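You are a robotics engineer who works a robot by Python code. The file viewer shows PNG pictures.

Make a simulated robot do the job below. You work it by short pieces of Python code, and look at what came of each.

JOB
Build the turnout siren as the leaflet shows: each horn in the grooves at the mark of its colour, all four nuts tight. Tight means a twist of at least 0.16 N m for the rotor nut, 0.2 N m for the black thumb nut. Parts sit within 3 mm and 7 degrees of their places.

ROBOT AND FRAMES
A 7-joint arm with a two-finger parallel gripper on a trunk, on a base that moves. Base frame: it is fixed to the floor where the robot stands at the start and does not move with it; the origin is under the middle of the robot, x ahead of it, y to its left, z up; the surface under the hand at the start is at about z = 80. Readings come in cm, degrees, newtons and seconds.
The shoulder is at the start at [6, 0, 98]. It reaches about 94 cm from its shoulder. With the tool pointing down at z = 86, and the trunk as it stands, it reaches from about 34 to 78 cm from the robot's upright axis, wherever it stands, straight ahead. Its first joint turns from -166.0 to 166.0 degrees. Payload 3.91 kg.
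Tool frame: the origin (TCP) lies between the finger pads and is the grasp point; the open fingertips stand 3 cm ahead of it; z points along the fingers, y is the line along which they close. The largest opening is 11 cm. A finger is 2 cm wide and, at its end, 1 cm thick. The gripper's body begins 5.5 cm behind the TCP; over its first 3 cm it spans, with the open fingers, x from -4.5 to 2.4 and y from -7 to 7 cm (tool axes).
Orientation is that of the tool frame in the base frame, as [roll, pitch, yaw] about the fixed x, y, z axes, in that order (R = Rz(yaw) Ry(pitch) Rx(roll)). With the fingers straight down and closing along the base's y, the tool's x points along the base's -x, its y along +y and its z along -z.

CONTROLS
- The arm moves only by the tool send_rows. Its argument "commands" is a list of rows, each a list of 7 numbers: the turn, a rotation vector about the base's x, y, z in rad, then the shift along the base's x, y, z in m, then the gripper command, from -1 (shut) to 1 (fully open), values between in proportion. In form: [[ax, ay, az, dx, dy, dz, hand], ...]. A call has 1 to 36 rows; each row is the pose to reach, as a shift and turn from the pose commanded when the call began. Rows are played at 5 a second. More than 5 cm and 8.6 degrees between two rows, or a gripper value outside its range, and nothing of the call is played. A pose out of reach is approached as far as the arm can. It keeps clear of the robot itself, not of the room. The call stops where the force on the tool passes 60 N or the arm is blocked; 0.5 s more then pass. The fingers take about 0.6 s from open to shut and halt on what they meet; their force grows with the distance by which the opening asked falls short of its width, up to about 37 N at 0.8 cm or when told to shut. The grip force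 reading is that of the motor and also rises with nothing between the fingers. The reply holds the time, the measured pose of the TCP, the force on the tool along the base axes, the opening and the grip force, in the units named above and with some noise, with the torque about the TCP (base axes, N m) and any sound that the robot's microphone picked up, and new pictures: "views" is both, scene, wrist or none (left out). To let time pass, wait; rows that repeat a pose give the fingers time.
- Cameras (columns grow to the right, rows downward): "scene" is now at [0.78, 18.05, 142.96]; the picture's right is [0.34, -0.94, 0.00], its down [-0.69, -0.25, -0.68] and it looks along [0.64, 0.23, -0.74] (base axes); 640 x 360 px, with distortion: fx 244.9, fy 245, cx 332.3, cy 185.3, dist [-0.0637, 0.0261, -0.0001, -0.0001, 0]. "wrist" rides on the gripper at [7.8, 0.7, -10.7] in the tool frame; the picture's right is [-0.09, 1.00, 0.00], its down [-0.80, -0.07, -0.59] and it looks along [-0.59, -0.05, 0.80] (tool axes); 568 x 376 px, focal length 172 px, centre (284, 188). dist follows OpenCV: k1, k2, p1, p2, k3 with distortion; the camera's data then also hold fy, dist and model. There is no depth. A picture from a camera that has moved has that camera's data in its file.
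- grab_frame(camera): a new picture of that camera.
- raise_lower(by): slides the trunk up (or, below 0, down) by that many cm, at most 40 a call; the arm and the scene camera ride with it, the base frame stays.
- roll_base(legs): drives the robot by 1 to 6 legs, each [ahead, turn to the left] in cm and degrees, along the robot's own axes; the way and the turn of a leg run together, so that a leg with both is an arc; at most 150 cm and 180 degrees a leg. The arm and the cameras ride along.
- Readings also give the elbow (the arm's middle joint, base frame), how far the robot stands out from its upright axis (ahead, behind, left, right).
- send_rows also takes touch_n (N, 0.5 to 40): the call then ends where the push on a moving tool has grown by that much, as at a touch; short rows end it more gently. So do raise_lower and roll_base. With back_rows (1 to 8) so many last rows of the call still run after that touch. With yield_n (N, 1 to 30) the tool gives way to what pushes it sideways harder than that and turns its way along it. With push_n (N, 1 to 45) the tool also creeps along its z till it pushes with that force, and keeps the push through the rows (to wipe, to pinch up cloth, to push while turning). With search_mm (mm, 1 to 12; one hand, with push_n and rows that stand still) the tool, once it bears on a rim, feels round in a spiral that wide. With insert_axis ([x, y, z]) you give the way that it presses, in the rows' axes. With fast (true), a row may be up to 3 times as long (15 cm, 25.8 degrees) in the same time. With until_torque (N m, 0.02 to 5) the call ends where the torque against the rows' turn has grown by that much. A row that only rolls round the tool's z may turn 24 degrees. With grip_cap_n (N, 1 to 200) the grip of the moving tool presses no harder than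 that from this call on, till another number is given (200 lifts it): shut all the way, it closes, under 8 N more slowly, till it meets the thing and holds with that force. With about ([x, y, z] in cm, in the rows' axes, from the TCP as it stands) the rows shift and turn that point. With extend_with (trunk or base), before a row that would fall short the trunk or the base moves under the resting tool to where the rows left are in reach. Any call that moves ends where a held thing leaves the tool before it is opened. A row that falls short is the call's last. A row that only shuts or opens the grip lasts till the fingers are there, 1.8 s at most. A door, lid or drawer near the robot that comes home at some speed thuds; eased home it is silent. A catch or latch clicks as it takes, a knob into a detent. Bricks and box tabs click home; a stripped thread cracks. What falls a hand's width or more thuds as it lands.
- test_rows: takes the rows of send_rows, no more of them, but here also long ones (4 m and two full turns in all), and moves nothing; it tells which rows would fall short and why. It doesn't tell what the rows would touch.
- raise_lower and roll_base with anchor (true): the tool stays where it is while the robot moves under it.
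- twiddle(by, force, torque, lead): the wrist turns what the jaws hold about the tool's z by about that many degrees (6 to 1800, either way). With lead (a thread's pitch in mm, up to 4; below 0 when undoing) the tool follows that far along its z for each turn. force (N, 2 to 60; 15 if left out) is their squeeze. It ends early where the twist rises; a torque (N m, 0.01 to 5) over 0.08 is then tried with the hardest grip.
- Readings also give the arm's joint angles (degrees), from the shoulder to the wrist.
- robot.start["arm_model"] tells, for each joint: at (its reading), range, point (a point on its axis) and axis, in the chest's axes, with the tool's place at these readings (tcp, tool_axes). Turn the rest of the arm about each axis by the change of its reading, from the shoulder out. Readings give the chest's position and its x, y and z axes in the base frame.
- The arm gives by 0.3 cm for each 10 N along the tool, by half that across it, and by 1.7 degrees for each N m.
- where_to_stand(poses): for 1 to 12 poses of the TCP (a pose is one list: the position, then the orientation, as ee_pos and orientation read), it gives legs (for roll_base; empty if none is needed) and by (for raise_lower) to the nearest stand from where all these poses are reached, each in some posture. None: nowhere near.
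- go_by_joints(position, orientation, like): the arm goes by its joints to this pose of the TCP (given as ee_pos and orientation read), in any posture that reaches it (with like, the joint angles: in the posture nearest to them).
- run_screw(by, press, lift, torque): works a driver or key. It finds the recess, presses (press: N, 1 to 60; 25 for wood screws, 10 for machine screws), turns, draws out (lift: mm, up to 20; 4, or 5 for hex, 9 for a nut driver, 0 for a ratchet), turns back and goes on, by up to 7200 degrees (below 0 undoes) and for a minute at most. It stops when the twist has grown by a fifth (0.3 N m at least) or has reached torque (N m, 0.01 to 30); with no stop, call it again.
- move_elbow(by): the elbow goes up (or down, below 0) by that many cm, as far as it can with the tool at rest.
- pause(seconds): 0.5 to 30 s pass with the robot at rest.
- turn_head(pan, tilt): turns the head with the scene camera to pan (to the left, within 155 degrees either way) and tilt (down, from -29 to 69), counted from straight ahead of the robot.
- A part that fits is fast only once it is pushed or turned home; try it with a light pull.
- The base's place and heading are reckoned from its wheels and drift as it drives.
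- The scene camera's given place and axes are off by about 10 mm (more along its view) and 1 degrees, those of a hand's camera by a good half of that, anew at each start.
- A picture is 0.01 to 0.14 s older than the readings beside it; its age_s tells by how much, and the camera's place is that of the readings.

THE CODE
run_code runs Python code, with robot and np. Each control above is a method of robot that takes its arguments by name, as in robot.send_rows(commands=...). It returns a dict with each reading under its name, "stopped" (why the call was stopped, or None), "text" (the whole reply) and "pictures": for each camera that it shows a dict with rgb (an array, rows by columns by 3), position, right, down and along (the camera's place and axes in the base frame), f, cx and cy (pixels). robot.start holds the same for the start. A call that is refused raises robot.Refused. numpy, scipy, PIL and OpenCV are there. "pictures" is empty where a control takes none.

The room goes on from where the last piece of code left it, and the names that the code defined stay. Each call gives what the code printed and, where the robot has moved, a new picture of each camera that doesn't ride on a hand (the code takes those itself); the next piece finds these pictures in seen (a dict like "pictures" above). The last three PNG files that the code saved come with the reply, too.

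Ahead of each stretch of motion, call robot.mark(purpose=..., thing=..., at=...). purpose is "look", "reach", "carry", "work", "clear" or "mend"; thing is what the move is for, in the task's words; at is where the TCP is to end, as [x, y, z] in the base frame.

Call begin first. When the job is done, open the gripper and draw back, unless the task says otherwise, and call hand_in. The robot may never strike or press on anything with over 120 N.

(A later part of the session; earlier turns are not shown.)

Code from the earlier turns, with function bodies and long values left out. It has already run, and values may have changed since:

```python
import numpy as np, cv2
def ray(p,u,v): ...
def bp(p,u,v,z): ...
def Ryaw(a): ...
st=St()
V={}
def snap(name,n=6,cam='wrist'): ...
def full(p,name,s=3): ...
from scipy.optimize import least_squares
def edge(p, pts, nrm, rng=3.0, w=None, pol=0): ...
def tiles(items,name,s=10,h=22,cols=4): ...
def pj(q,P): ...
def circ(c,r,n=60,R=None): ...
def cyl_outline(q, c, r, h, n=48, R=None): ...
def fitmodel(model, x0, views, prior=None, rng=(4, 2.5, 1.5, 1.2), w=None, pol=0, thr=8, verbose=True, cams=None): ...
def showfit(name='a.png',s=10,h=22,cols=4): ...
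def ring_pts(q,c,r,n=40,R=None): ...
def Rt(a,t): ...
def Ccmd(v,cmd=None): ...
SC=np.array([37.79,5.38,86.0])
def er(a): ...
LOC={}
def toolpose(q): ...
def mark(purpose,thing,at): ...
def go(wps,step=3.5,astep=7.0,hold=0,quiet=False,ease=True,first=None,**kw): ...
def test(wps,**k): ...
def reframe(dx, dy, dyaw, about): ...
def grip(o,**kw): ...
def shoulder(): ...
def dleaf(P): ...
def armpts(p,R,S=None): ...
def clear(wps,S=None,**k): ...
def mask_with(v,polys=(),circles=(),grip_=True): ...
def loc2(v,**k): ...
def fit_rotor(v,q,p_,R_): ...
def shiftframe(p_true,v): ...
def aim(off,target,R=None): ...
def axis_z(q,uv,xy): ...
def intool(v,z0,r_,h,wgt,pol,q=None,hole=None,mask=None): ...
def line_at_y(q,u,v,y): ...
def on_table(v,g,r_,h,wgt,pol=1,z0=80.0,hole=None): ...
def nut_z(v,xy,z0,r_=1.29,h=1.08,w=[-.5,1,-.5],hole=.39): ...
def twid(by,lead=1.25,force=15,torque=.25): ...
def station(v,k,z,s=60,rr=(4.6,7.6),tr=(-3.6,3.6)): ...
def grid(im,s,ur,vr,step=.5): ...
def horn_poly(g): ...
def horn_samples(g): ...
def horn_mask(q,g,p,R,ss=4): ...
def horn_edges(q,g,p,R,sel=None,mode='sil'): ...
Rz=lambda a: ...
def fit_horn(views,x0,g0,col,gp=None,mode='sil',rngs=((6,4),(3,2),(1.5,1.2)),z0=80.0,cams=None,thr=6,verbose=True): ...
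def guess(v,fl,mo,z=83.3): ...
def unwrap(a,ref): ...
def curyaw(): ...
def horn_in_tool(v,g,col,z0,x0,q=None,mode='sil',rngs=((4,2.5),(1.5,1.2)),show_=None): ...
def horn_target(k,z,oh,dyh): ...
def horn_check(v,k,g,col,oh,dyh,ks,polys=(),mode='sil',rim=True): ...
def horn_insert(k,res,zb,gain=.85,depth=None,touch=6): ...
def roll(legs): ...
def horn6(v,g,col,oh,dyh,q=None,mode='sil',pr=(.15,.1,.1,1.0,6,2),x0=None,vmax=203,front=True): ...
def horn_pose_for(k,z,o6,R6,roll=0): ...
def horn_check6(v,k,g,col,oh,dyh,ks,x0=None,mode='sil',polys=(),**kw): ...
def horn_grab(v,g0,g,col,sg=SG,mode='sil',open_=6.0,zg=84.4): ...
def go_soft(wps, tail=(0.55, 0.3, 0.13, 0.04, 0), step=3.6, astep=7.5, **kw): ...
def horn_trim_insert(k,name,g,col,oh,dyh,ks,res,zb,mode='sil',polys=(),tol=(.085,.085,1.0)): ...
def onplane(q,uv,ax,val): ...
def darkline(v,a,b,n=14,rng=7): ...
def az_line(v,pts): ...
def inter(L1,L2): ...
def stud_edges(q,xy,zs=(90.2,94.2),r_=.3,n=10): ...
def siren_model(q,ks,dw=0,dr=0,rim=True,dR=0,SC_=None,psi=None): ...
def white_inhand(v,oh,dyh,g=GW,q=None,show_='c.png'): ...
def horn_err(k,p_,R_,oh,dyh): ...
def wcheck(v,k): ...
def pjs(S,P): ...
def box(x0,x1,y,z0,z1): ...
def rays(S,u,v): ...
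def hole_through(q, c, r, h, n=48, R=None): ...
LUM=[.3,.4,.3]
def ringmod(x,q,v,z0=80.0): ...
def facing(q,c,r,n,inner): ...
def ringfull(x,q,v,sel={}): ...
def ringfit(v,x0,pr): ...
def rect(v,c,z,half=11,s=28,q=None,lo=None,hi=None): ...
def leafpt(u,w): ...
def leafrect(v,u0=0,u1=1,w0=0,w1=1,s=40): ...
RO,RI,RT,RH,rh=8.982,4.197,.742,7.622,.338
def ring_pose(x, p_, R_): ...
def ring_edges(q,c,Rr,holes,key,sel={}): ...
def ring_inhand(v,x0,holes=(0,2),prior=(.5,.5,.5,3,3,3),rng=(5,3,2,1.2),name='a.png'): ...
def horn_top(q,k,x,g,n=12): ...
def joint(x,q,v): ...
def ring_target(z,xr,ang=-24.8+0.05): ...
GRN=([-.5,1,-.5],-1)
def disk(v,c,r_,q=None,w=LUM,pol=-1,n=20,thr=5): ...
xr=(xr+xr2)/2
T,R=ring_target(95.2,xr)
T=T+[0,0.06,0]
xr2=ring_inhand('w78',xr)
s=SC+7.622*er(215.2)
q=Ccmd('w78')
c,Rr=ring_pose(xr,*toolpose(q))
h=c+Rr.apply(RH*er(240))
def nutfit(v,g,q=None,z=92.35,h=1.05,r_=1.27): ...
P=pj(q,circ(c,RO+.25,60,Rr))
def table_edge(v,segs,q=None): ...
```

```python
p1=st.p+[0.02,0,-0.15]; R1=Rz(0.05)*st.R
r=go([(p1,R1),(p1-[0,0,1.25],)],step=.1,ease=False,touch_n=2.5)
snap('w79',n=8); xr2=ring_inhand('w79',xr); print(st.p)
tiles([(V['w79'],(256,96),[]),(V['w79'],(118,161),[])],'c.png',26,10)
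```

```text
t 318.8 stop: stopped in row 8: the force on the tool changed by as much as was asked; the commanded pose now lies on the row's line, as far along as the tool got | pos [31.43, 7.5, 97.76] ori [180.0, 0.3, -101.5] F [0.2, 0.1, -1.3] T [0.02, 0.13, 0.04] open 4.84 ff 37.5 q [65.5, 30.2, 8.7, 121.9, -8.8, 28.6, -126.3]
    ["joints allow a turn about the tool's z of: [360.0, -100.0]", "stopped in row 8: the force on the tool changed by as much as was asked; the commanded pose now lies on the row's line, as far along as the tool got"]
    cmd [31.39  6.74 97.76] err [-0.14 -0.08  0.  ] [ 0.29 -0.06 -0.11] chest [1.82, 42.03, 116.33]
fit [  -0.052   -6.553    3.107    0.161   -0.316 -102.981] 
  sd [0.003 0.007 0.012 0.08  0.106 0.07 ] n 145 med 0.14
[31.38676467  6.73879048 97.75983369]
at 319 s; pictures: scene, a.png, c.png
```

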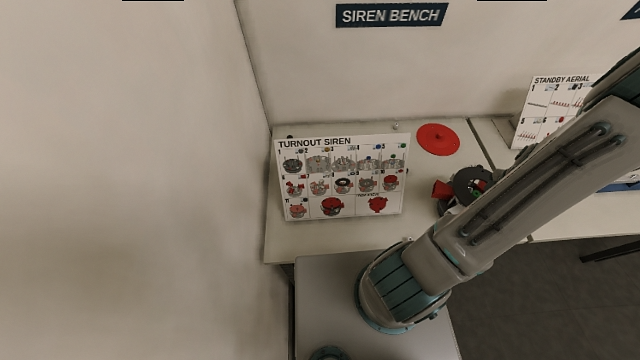

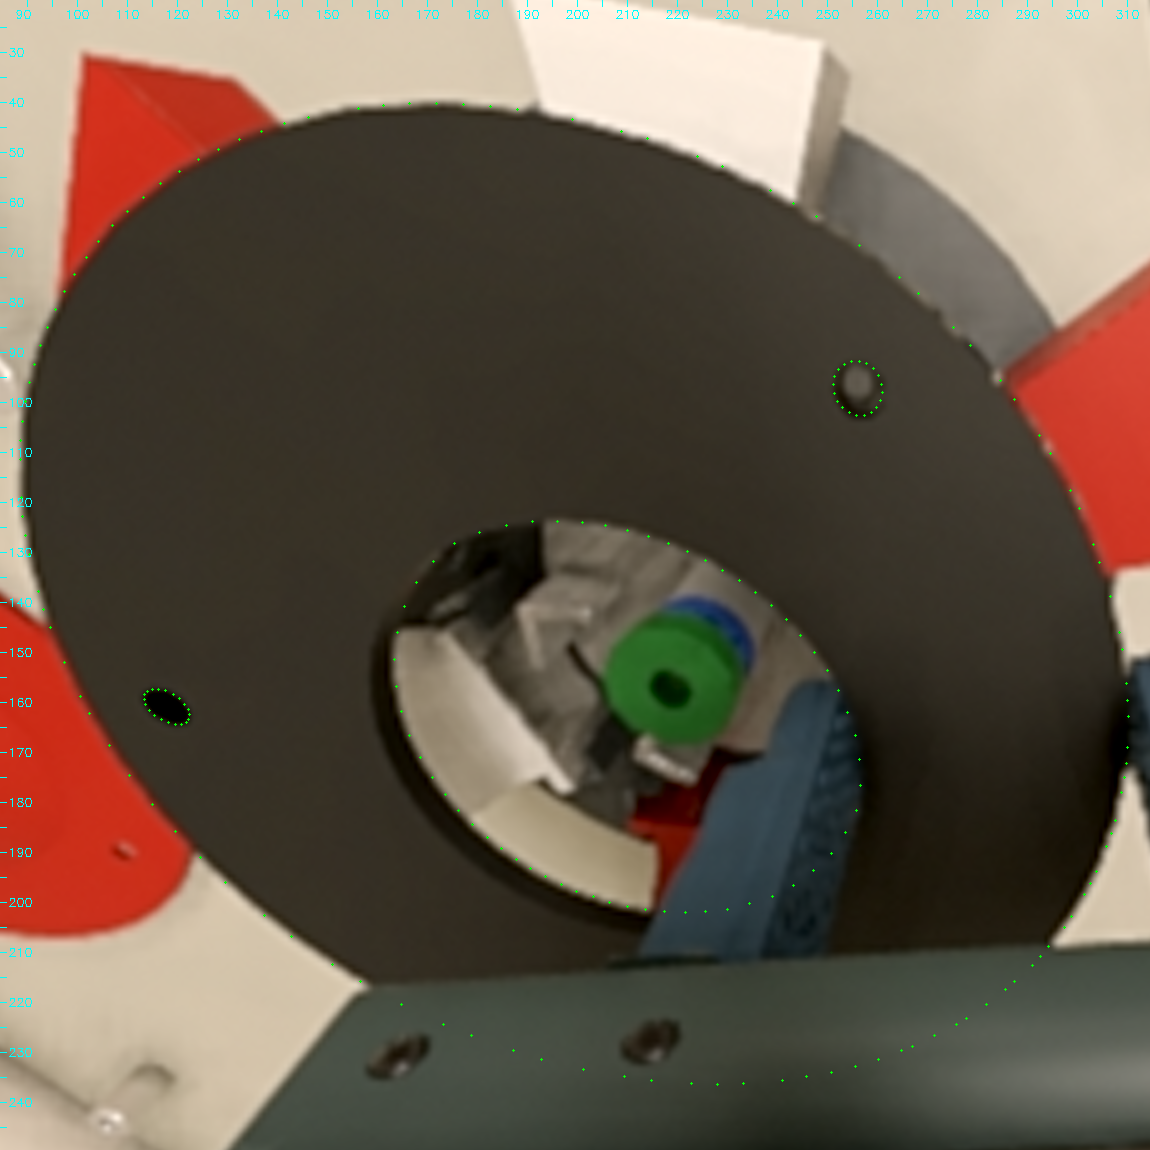

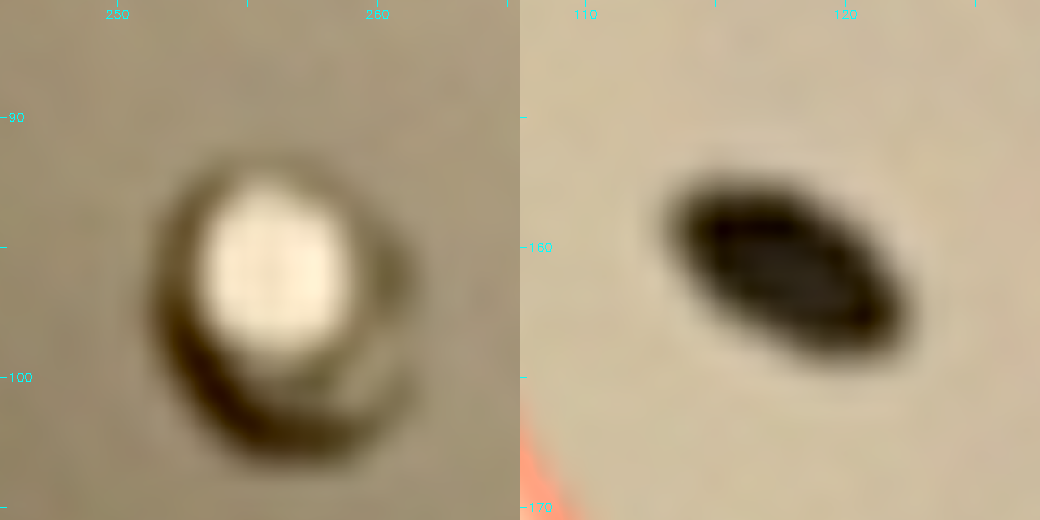

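```python
def ring_check(v,xr,guess=None):
    q=Ccmd(v); c,Rr=ring_pose(xr,*toolpose(q)); h=c+Rr.apply(RH*er(240)); print('ring',c.round(3),'hole px',pj(q,h).round(2))
    if guess is not None:
        s=disk(v,bp(q,*guess,h[2]),.215,thr=2); P=fitmodel.last[v]; print('stud - hole',(s[:2]-h[:2]).round(3),'r',s[2].round(3),P.mean(0).round(2))
        tiles([(V[v],(256,96),np.vstack([P,pj(q,circ(h,rh,24))]))],'c.png',26,10)
    dz=h[2]-94.55; x=nutfit(v,c,z=92.35+dz); print('nut - centre',(x[:2]-c[:2]).round(3),'dz',round(dz,2))
ring_check('w79',xr,(256,95.7))
r=robot.pause(seconds=0.5); print(r['mean force'],r['wrist_torque'],r['ee_pos'])
```

```text
ring [37.811  5.446 94.655] hole px [[257.25  95.39]]
stud - hole [0.099 0.014] r 0.197 [256.04  96.01]
fit [37.968  5.489  1.289] 
  sd [0.01  0.009 0.006] n 48 med 0.14
nut - centre [0.156 0.043] dz 0.06
[0.87, -0.2, -1.8] [0.04, 0.09, 0.06] [31.39, 7.48, 97.78]
at 319 s; pictures: scene, c.png
```

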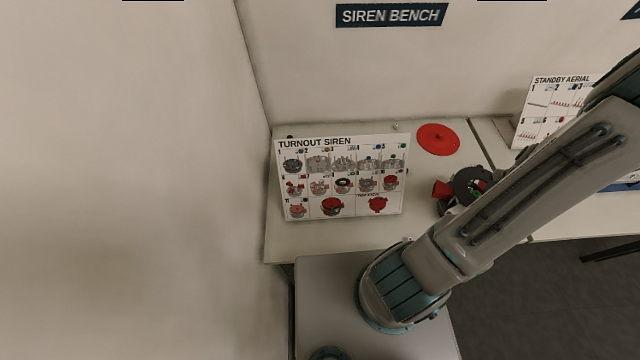

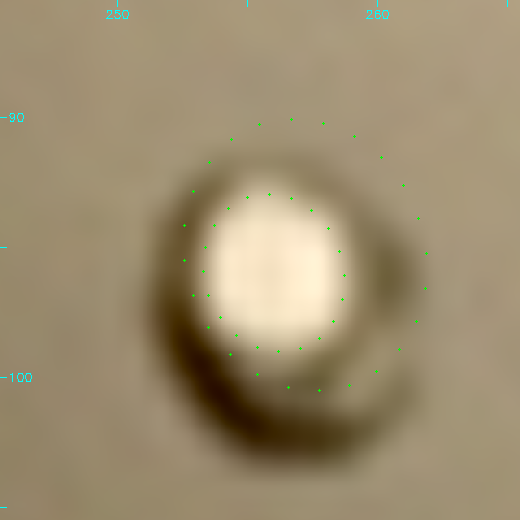

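```python
r=go([(st.p+[0.07,0.01,0.1],),(st.p+[0.115,0.01,0.05],)],step=.1,ease=False)
snap('w80',n=8); ring_check('w80',xr,(257.2,95.2))
```

```text
t 320.1 stop: None | pos [31.47, 7.52, 97.74] ori [-180.0, 0.3, -101.5] F [-0.3, -0.1, -2.2] T [0.03, 0.11, 0.0] open 4.84 ff 36.6 q [65.4, 30.2, 8.7, 121.9, -8.8, 28.6, -126.2]
    ["joints allow a turn about the tool's z of: [360.0, -100.0]"]
    cmd [31.5   6.75 97.81] err [-0.21 -0.07 -0.07] [ 0.29 -0.06 -0.11] chest [1.82, 42.03, 116.33]
ring [37.926  5.456 94.705] hole px [[257.25  95.39]]
stud - hole [ 0.07  -0.006] r 0.195 [256.32  95.59]
fit [38.06   5.489  1.287] 
  sd [0.011 0.009 0.007] n 48 med 0.17
nut - centre [0.134 0.034] dz 0.11
at 320 s; pictures: scene, c.png
```

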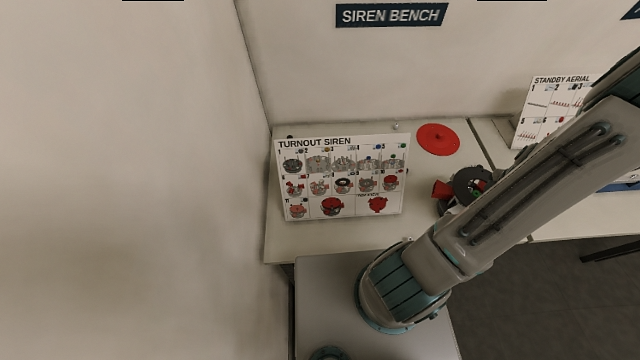

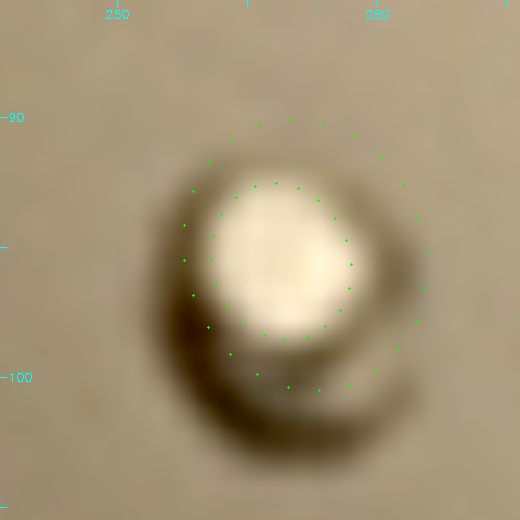

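```python
r=go([(st.p+[0.085,0.0,0.0],)],step=.1,ease=False,quiet=True)
snap('w81',n=8); ring_check('w81',xr,(257.2,95.2))
```

```text
ring [38.011  5.456 94.705] hole px [[257.25  95.39]]
stud - hole [-0.023  0.005] r 0.191 [257.57  95.35]
fit [38.02   5.493  1.293] 
  sd [0.011 0.009 0.007] n 45 med 0.15
nut - centre [0.009 0.038] dz 0.11
at 321 s; pictures: scene, c.png
```

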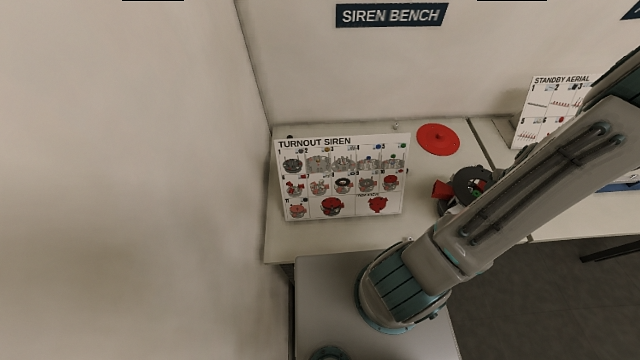

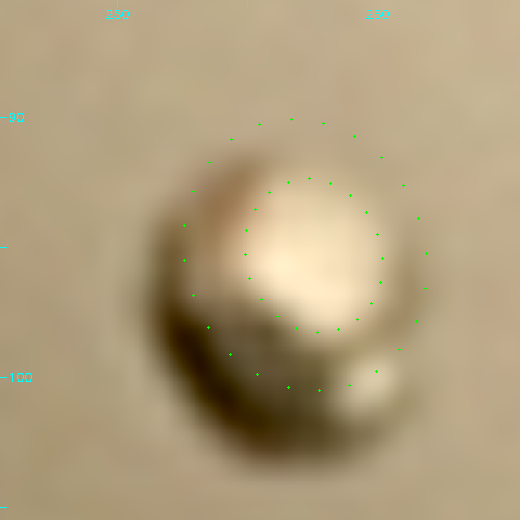

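```python
r=go([(st.p+[-0.03,0.0,-0.1],),(st.p+[-0.04,0,-1.2],)],step=.1,ease=False,touch_n=3)
snap('w82',n=8); xr2=ring_inhand('w82',xr); ring_check('w82',xr,(256.8,96))
```

```text
t 324.1 stop: stopped in row 13: the force on the tool changed by as much as was asked; the commanded pose now lies on the row's line, as far along as the tool got | pos [31.51, 7.6, 96.72] ori [-180.0, 0.3, -101.5] F [0.1, -0.5, -1.8] T [-0.02, 0.11, -0.03] open 4.84 ff 37.2 q [65.0, 31.6, 8.3, 122.0, -9.2, 27.1, -125.8]
    ["joints allow a turn about the tool's z of: [360.0, -100.0]", "stopped in row 13: the force on the tool changed by as much as was asked; the commanded pose now lies on the row's line, as far along as the tool got"]
    cmd [31.55  6.75 96.72] err [-0.22  0.01  0.  ] [ 0.29 -0.06 -0.11] chest [1.82, 42.04, 116.33]
fit [  -0.054   -6.561    3.112    0.106   -0.291 -103.568] 
  sd [0.004 0.008 0.011 0.084 0.113 0.108] n 122 med 0.12
ring [37.972  5.456 93.611] hole px [[257.25  95.39]]
stud - hole [0.106 0.021] r 0.329 [255.99  96.13]
fit [38.625  5.858  1.389] 
  sd [0.017 0.011 0.01 ] n 33 med 0.17
nut - centre [0.653 0.403] dz -0.98
at 324 s; pictures: scene, a.png, c.png
```

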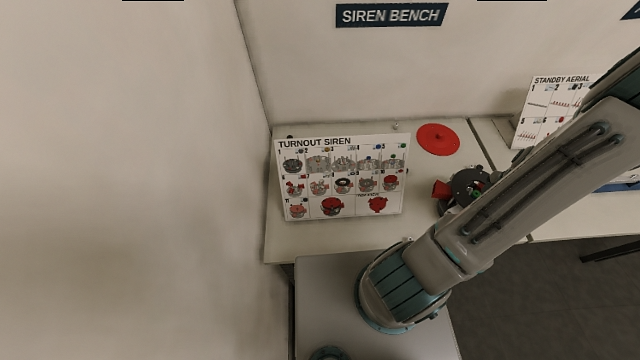

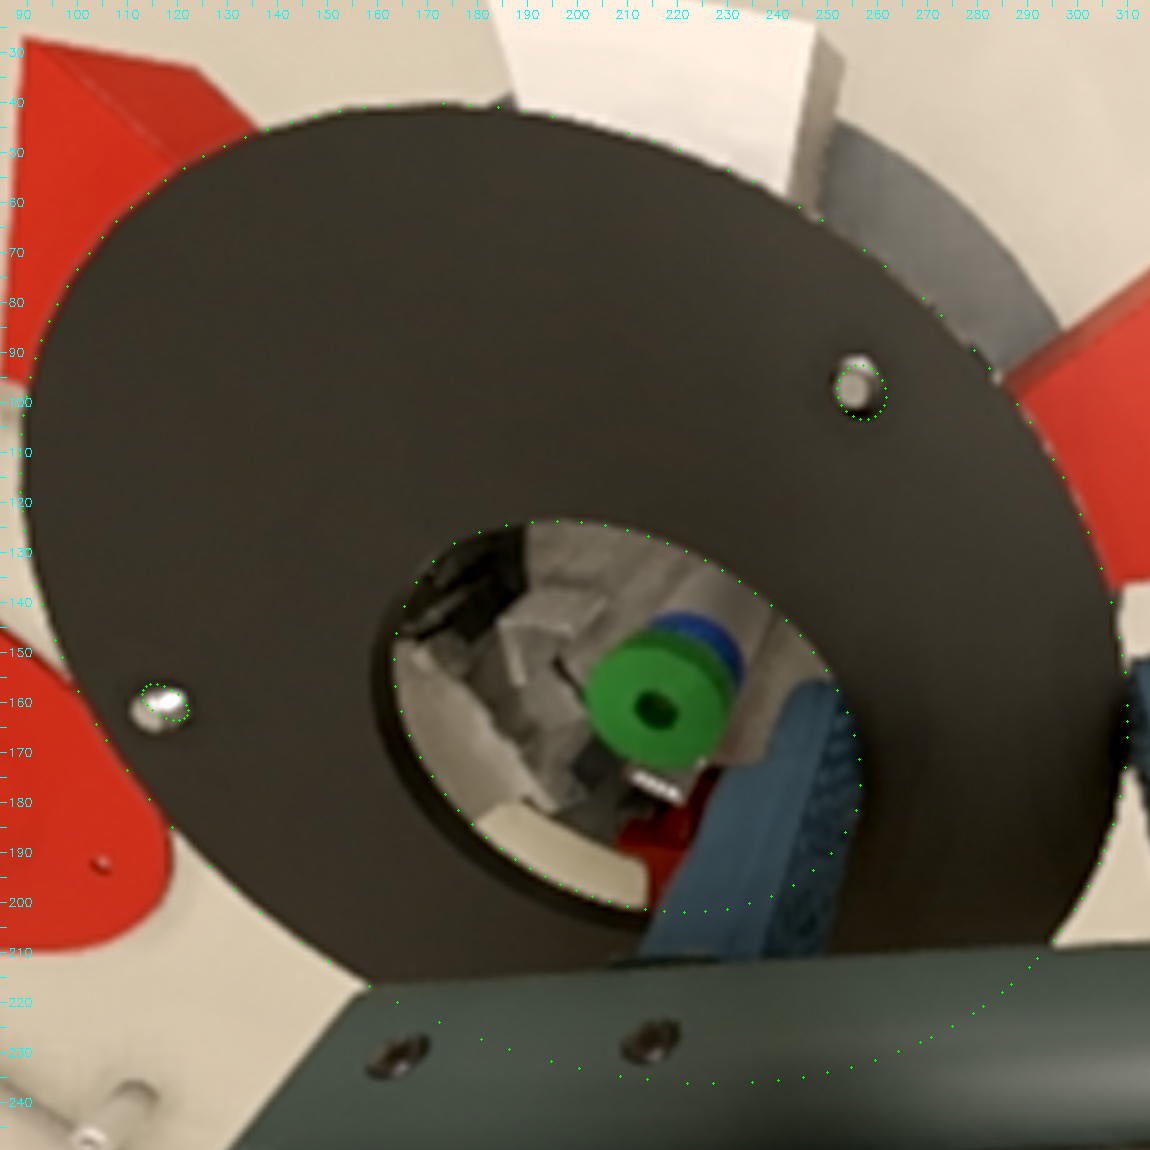

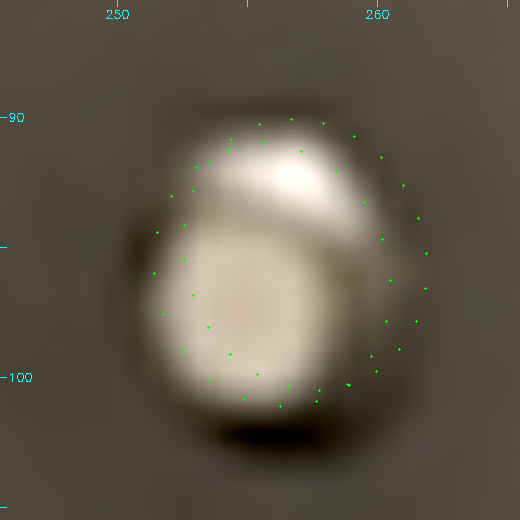

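```python
r=go([(np.r_[st.p[:2],92.25],)],step=.25,ease=False,touch_n=7)
snap('w83',n=8); xr2=ring_inhand('w83',xr,holes=()); full(V['w83'],'b.png')
print(ring_pose(xr2,*toolpose(Ccmd('w83')))[0])
```

```text
t 328.4 stop: stopped in row 18: the force on the tool changed by as much as was asked; the commanded pose now lies on the row's line, as far along as the tool got | pos [31.55, 7.51, 92.74] ori [-180.0, 0.2, -101.2] F [-2.6, -1.4, -1.2] T [-0.01, 0.12, 0.13] open 4.84 ff 36.8 q [63.7, 36.9, 6.9, 121.7, -10.8, 22.0, -124.4]
    ["joints allow a turn about the tool's z of: [360.0, -100.0]", "stopped in row 18: the force on the tool changed by as much as was asked; the commanded pose now lies on the row's line, as far along as the tool got"]
    cmd [31.55  6.75 92.73] err [-0.18 -0.08  0.01] [ 0.2  -0.04  0.19] chest [1.78, 42.04, 116.32]
fit [  -0.06    -6.544    3.122    0.205   -0.082 -103.297] 
  sd [0.004 0.009 0.012 0.088 0.115 1.239] n 107 med 0.11
[37.96569707  5.47085512 89.6121713 ]
at 329 s; pictures: scene, a.png, b.png
```

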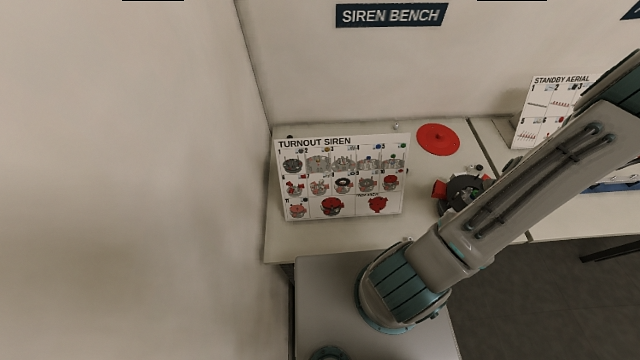

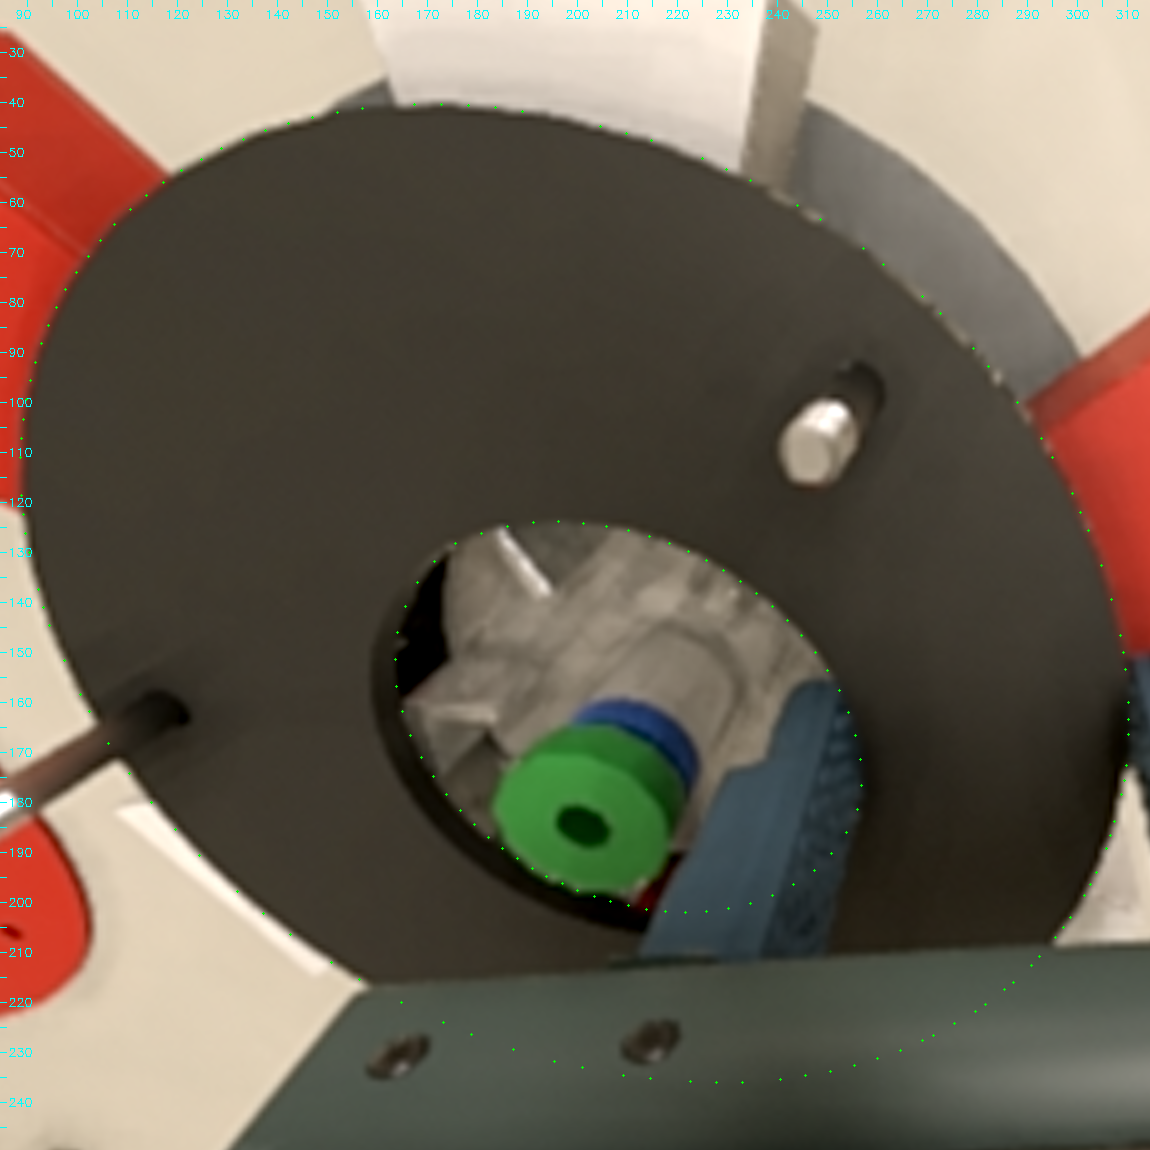

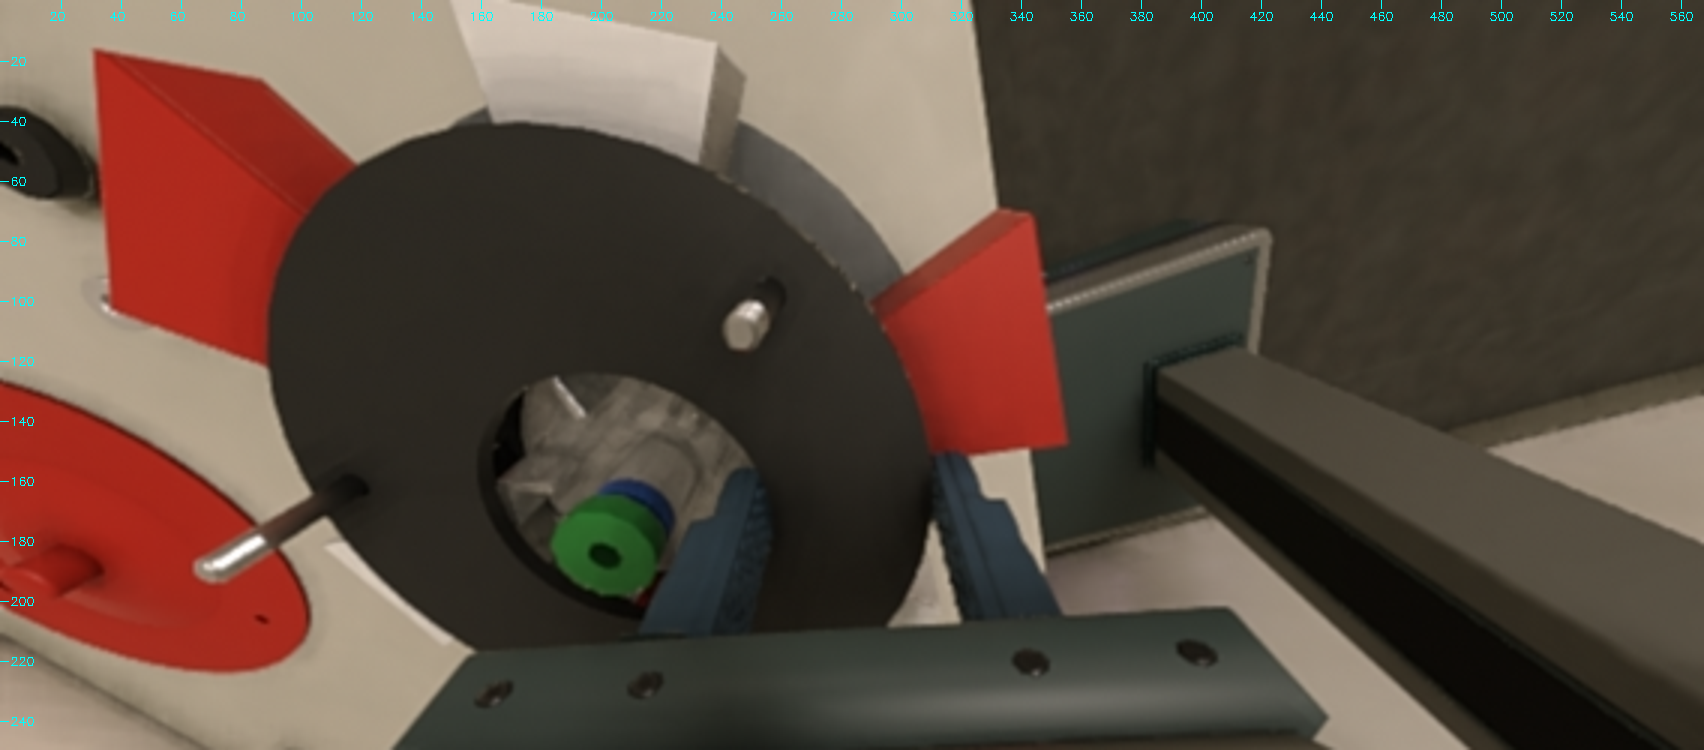

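```python
for nm,obs in dict(s2=[('w65',446.3,48.3),('w77',143.3,30.2),('w64',526.5,38.7),('w78',83.3,93.7)],s1=[('w72',272.3,202.8),('w77',363.3,192.5),('w69',272,201)],s3=[('w77',122.2,209.5),('w78',107.7,241.8),('w17',226.5,176)]).items():
    A=np.zeros((3,3));b=np.zeros(3)
    for v,u,w in obs:
        q=Ccmd(v); d=ray(q,u,w); d=d/np.linalg.norm(d); M=np.eye(3)-np.outer(d,d); A+=M; b+=M@q['position']
    print(nm,np.linalg.solve(A,b).round(2),[bp(Ccmd(v),u,w,82.6).round(2)[:2].tolist() for v,u,w in obs])
tiles([(V['w64'],(510,40),[]),(V['w65'],(438,48),[]),(V['w55'],(108,155),[]),(V['w56'],(60,165),[])],'a.png',8,32,2)
for t in(6,8,10,12):
    Rr=Rt(144,t); print(t); test([([31.5,6.75,99],),([28,20,96],Rt(125,t*.7)),([26.6,27.8,90],Rr),([26.6,27.8,83.8],)])
```

```text
s2 [55.81 -4.53 83.03] [[55.81, -4.74], [56.29, -4.56], [56.18, -4.68], [56.34, -4.6]]
s1 [25.87 29.23 80.48] [[26.65, 27.42], [26.8, 27.41], [26.63, 27.63]]
s3 [81.12 22.05 82.61] [[81.41, 22.12], [81.24, 21.96], [80.88, 22.25]]
6
15 would fall short: row 12, 13, 14, 15 (row 12: joint 4 at its end (1 is at the shoulder); short by 3.0 cm and 5.0 degrees; another posture of the arm reaches the last pose; with extend_with the robot looks for a place from which the rows are in reach)
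8
15 would fall short: row 12, 13 (row 12: joint 4 at its end (1 is at the shoulder); short by 1.6 cm and 3.0 degrees; another posture of the arm reaches the last pose; with extend_with the robot looks for a place from which the rows are in reach)
10
15 would fall short: row 13 (row 13: joint 4 at its end (1 is at the shoulder); short by 2.0 cm and 2.0 degrees; another posture of the arm reaches the last pose; with extend_with the robot looks for a place from which the rows are in reach)
12
15 every row is in reach
at 329 s; pictures: scene, a.png
```

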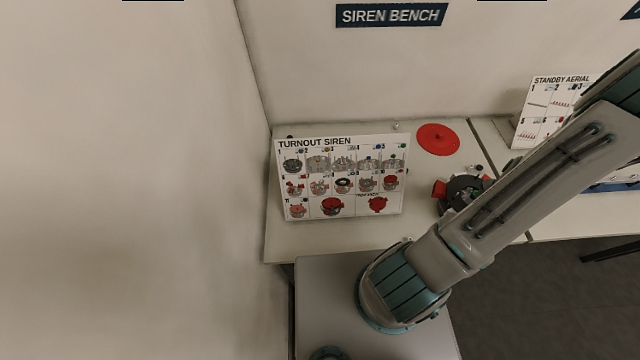

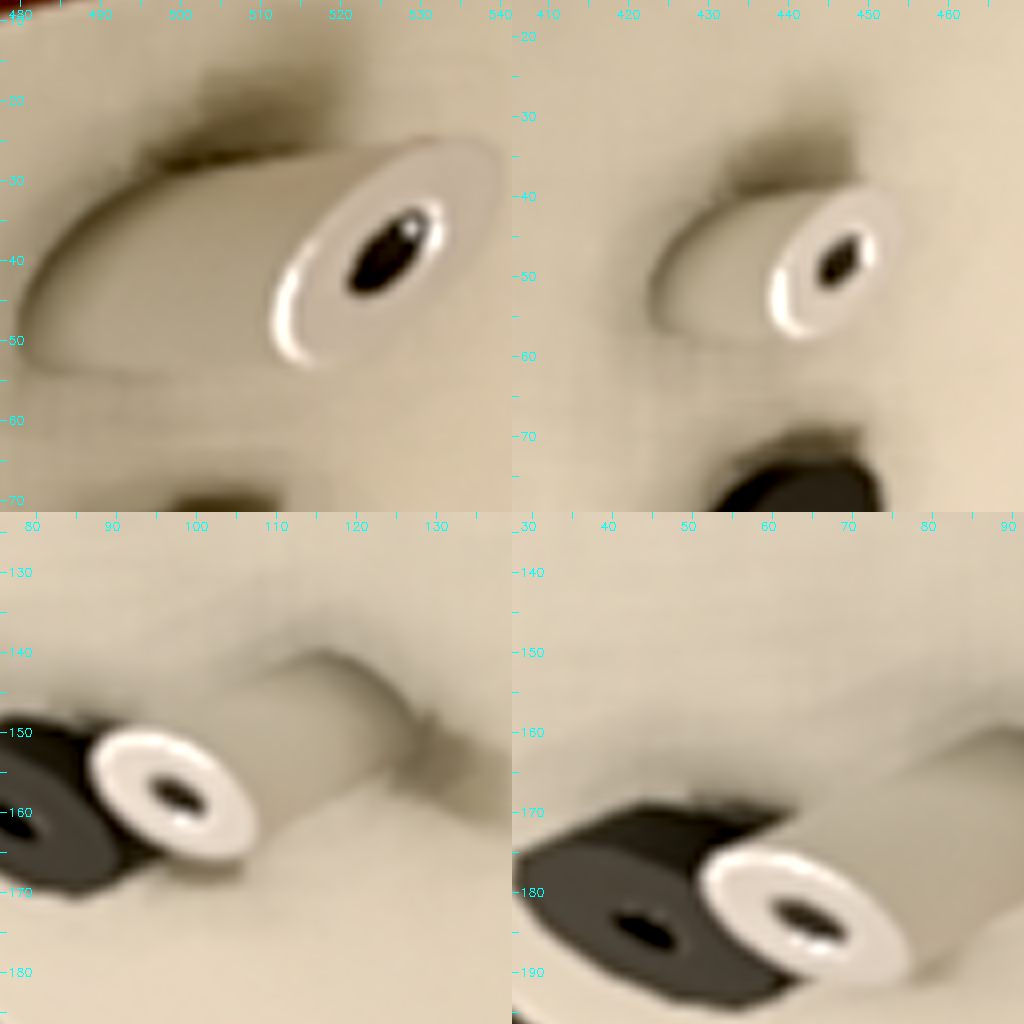

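```python
p0=st.p.copy()
RS=Rt(134,13); S1=np.array([26.75,27.3,81.9]); G=S1-RS.apply([0,0,2.0]); print(G)
wp=[(p0+[0,0,3.5],),(p0+[0,0.8,6.6],),([29.5,17,98],Rt(110,8),4.5),(G+[0.6,-1.0,6.5],RS),(G+[0,0,3.6],)]
test(wp+[(G,)],step=3,astep=7); clear(wp+[(G,)],step=3,astep=7)
```

```text
[27.06252827 26.97636751 83.84874013]
15 every row is in reach
15 rows; reach 30.1 42.2 {'leaflet': (6.6, 'hand', [27.0, 27.0, 84.0]), 'leftwall': (29.9, 'upper', [27.0, 27.0, 84.0]), 'backwall': (45.8, 'fore', [27.0, 27.0, 84.0])}
at 329 s; pictures: scene
```

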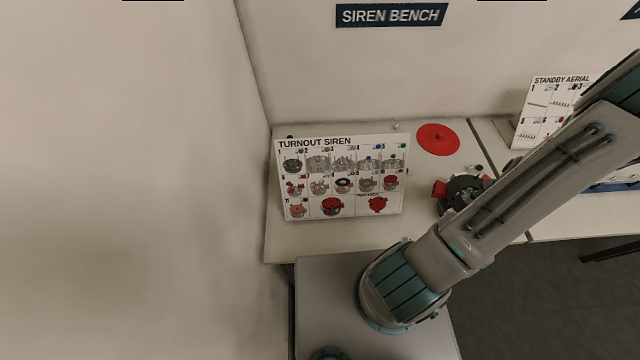

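```python
mark('clear','black ring',p0+[0,0.8,6.6])
grip(5.7)
r=go(wp[:2],step=2.2,quiet=True); snap('w84')
mark('reach','spacer',G)
r=go(wp[2:],step=3,astep=7); print(r['elbow'])
snap('w85'); full(V['w84'],'a.png'); full(V['w85'],'b.png')
u=pj(Ccmd('w85'),S1)[0]; tiles([(V['w85'],u,[])],'c.png',14,32)
```

```text
t 329.2 stop: None | pos [31.8, 7.68, 92.85] ori [-180.0, 0.2, -101.2] F [-0.2, 0.3, 0.3] T [0.0, -0.01, 0.01] open 5.74 ff 0.1 q [63.5, 36.9, 6.8, 121.7, -10.9, 21.9, -124.2]
    ['mean force: [-0.55, -0.18, 0.19]', "joints allow a turn about the tool's z of: [360.0, -100.0]"]
    cmd [31.55  6.75 92.73] err [0.07 0.08 0.12] [ 0.2  -0.04  0.19] chest [1.81, 42.04, 116.34]
t 333.2 stop: None | pos [26.98, 27.92, 87.43] ori [180.0, 13.1, -45.6] F [-0.5, -0.4, 0.2] T [-0.01, -0.01, 0.04] open 4.55 ff 0.0 q [50.2, 41.3, 10.0, 143.6, -31.0, 10.0, -142.6]
    ["joints allow a turn about the tool's z of: [360.0, -70.0]"]
    cmd [27.06 26.98 87.45] err [-0.12  0.13 -0.02] [ 0.07  0.07 -0.  ] chest [1.81, 42.06, 116.34]
[26.67, 21.91, 142.2]
at 333 s; pictures: scene, a.png, b.png, c.png
```

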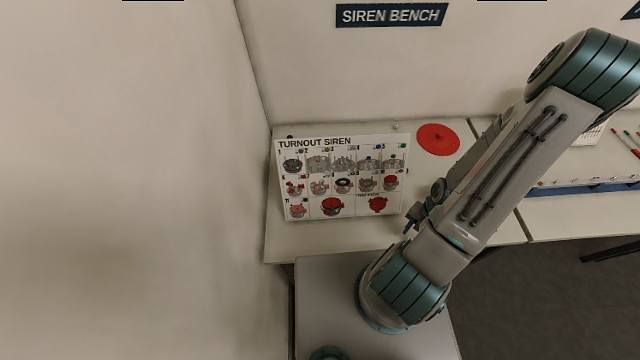

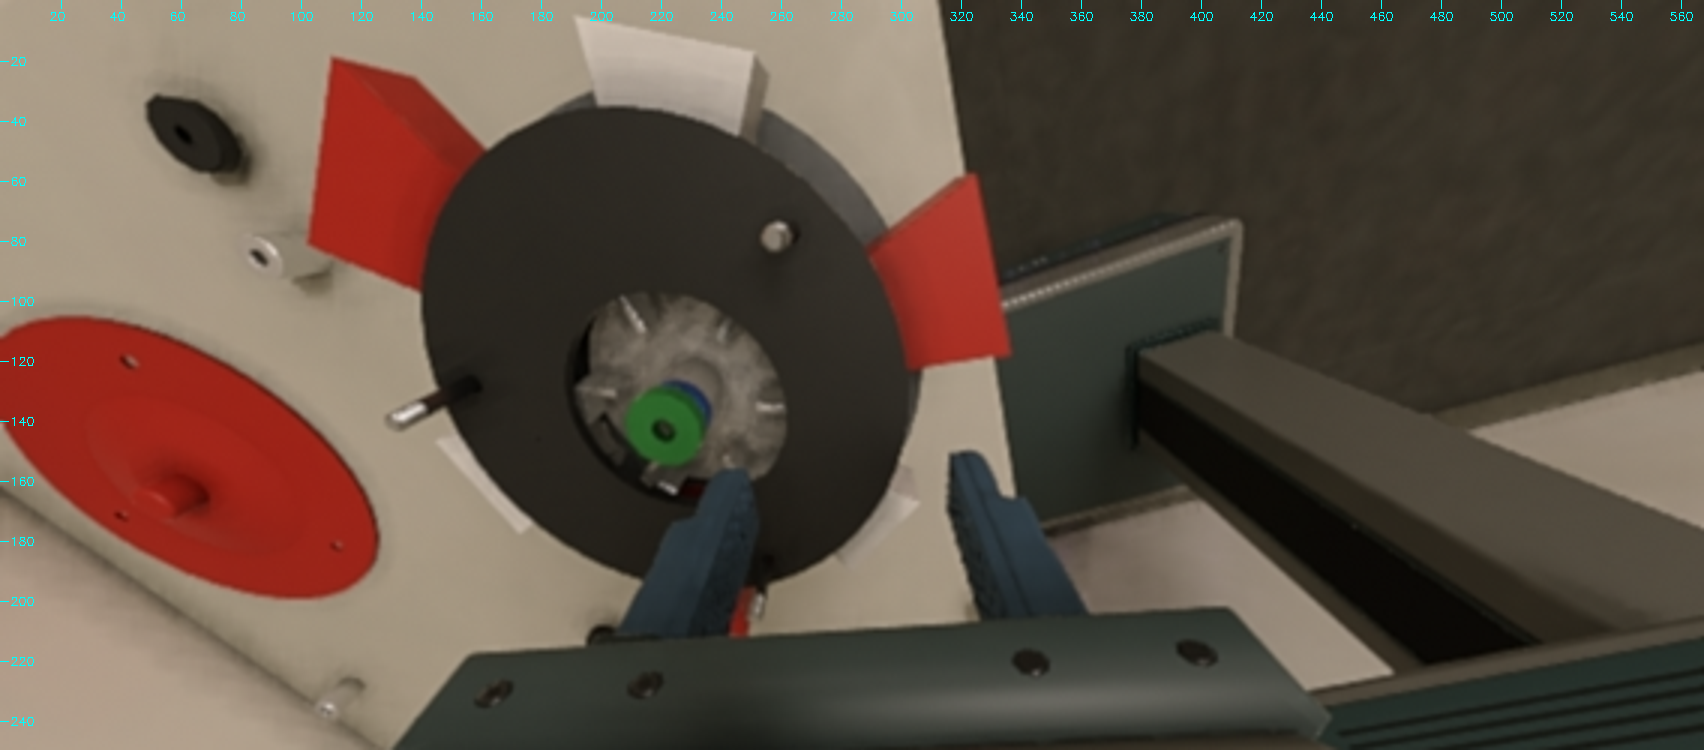

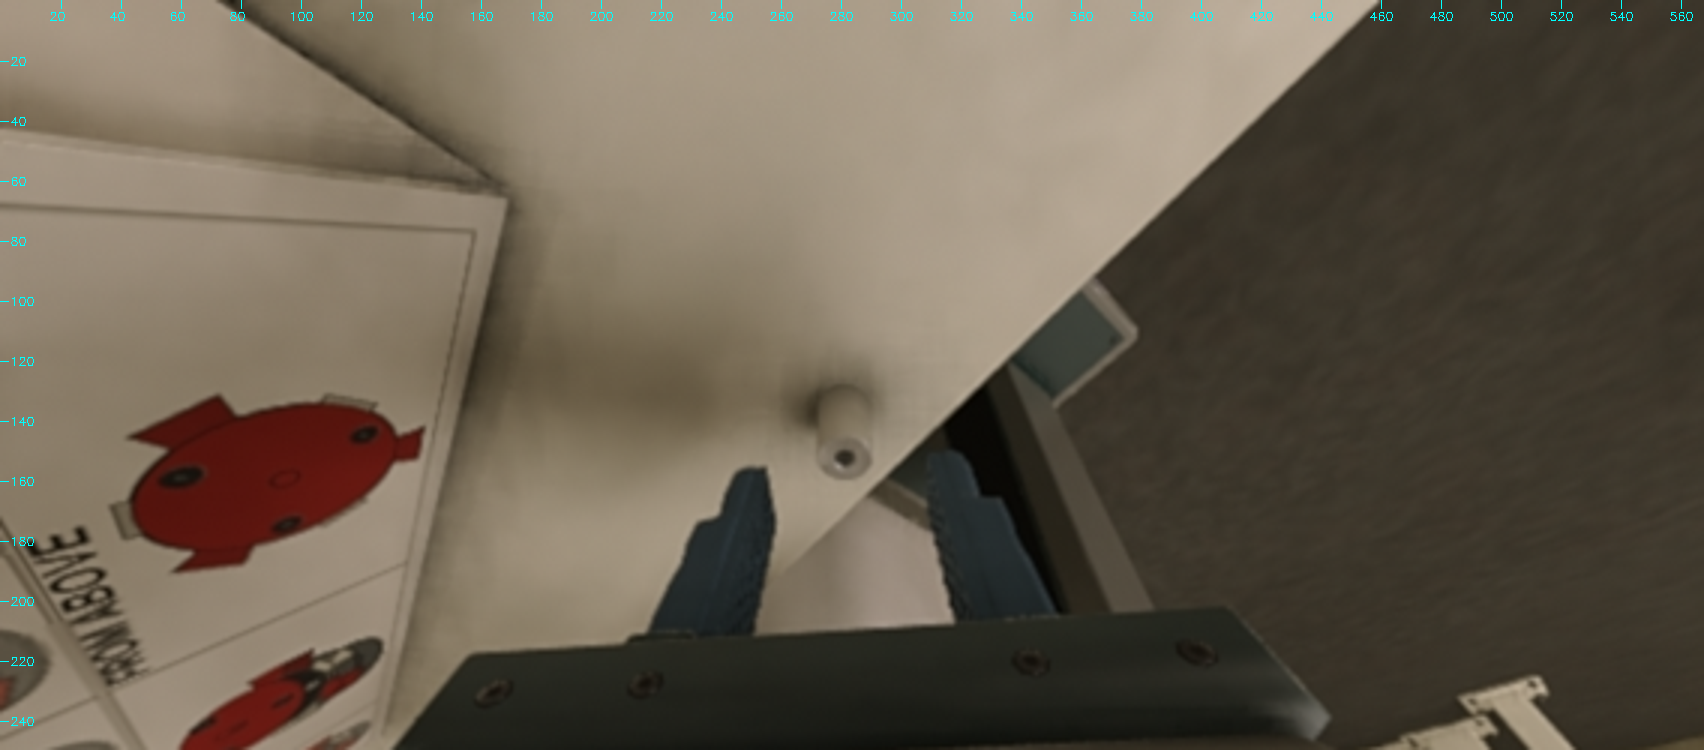

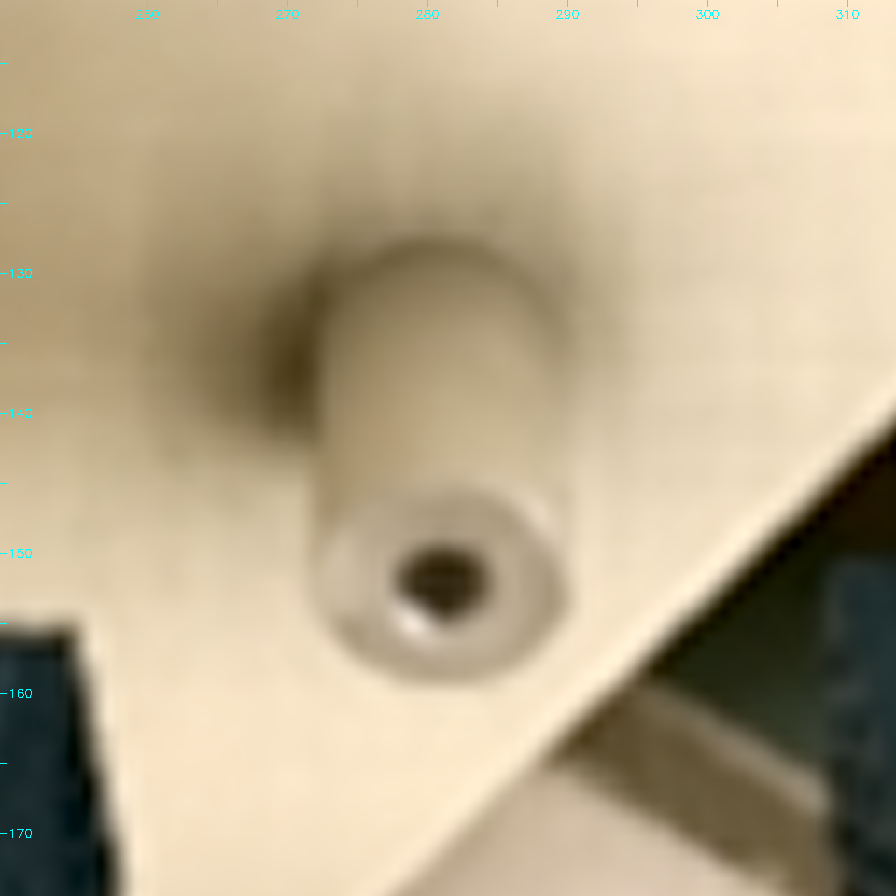

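```python
def sp_edges(q,c,r_,h,rhole=.33,Rr=None,outline=True):
    up=np.array([0,0,h]) if Rr is None else Rr.apply([0,0,h]); out=[]
    if outline: out.append(cyl_outline(q,c,r_,h,48,Rr)+(None,0))
    out.append(ring_pts(q,np.array(c)+up*(1-.08/h),rhole,24,Rr)+(LUM,1))
    return out
def sp_fit(v,g,pr=(1,1,.1,.2,.05),g2=(.93,2.75,.33),name='c.png'):
    V[v]['mask']=np.zeros((376,568),np.uint8)
    x=fitmodel(lambda x,q,v:sp_edges(q,[x[0],x[1],80.],x[2],x[3],x[4]),[g[0],g[1],*g2],[v],prior=list(pr),cams={v:Ccmd(v)},rng=(3,2,1.2),thr=2.5); showfit(name,16,24); return x
x=sp_fit('w85',bp(Ccmd('w85'),281,152,82.7))
x_=sp_fit('w64',bp(Ccmd('w64'),526.5,38.7,82.7),name='a.png'); x_=sp_fit('w84',bp(Ccmd('w84'),85.7,85,82.7),name='b.png'); S2=x_[:2]
```

```text
fit [26.68  27.506  0.864  3.099  0.305] 
  sd [0.012 0.015 0.011 0.031 0.007] n 66 med 0.07
fit [55.766 -4.529  0.848  3.08   0.314] 
  sd [0.014 0.012 0.009 0.019 0.006] n 65 med 0.13
fit [56.252 -4.613  0.903  2.684  0.284] 
  sd [0.046 0.015 0.024 0.052 0.011] n 43 med 0.16
at 333 s; pictures: c.png, a.png, b.png
```

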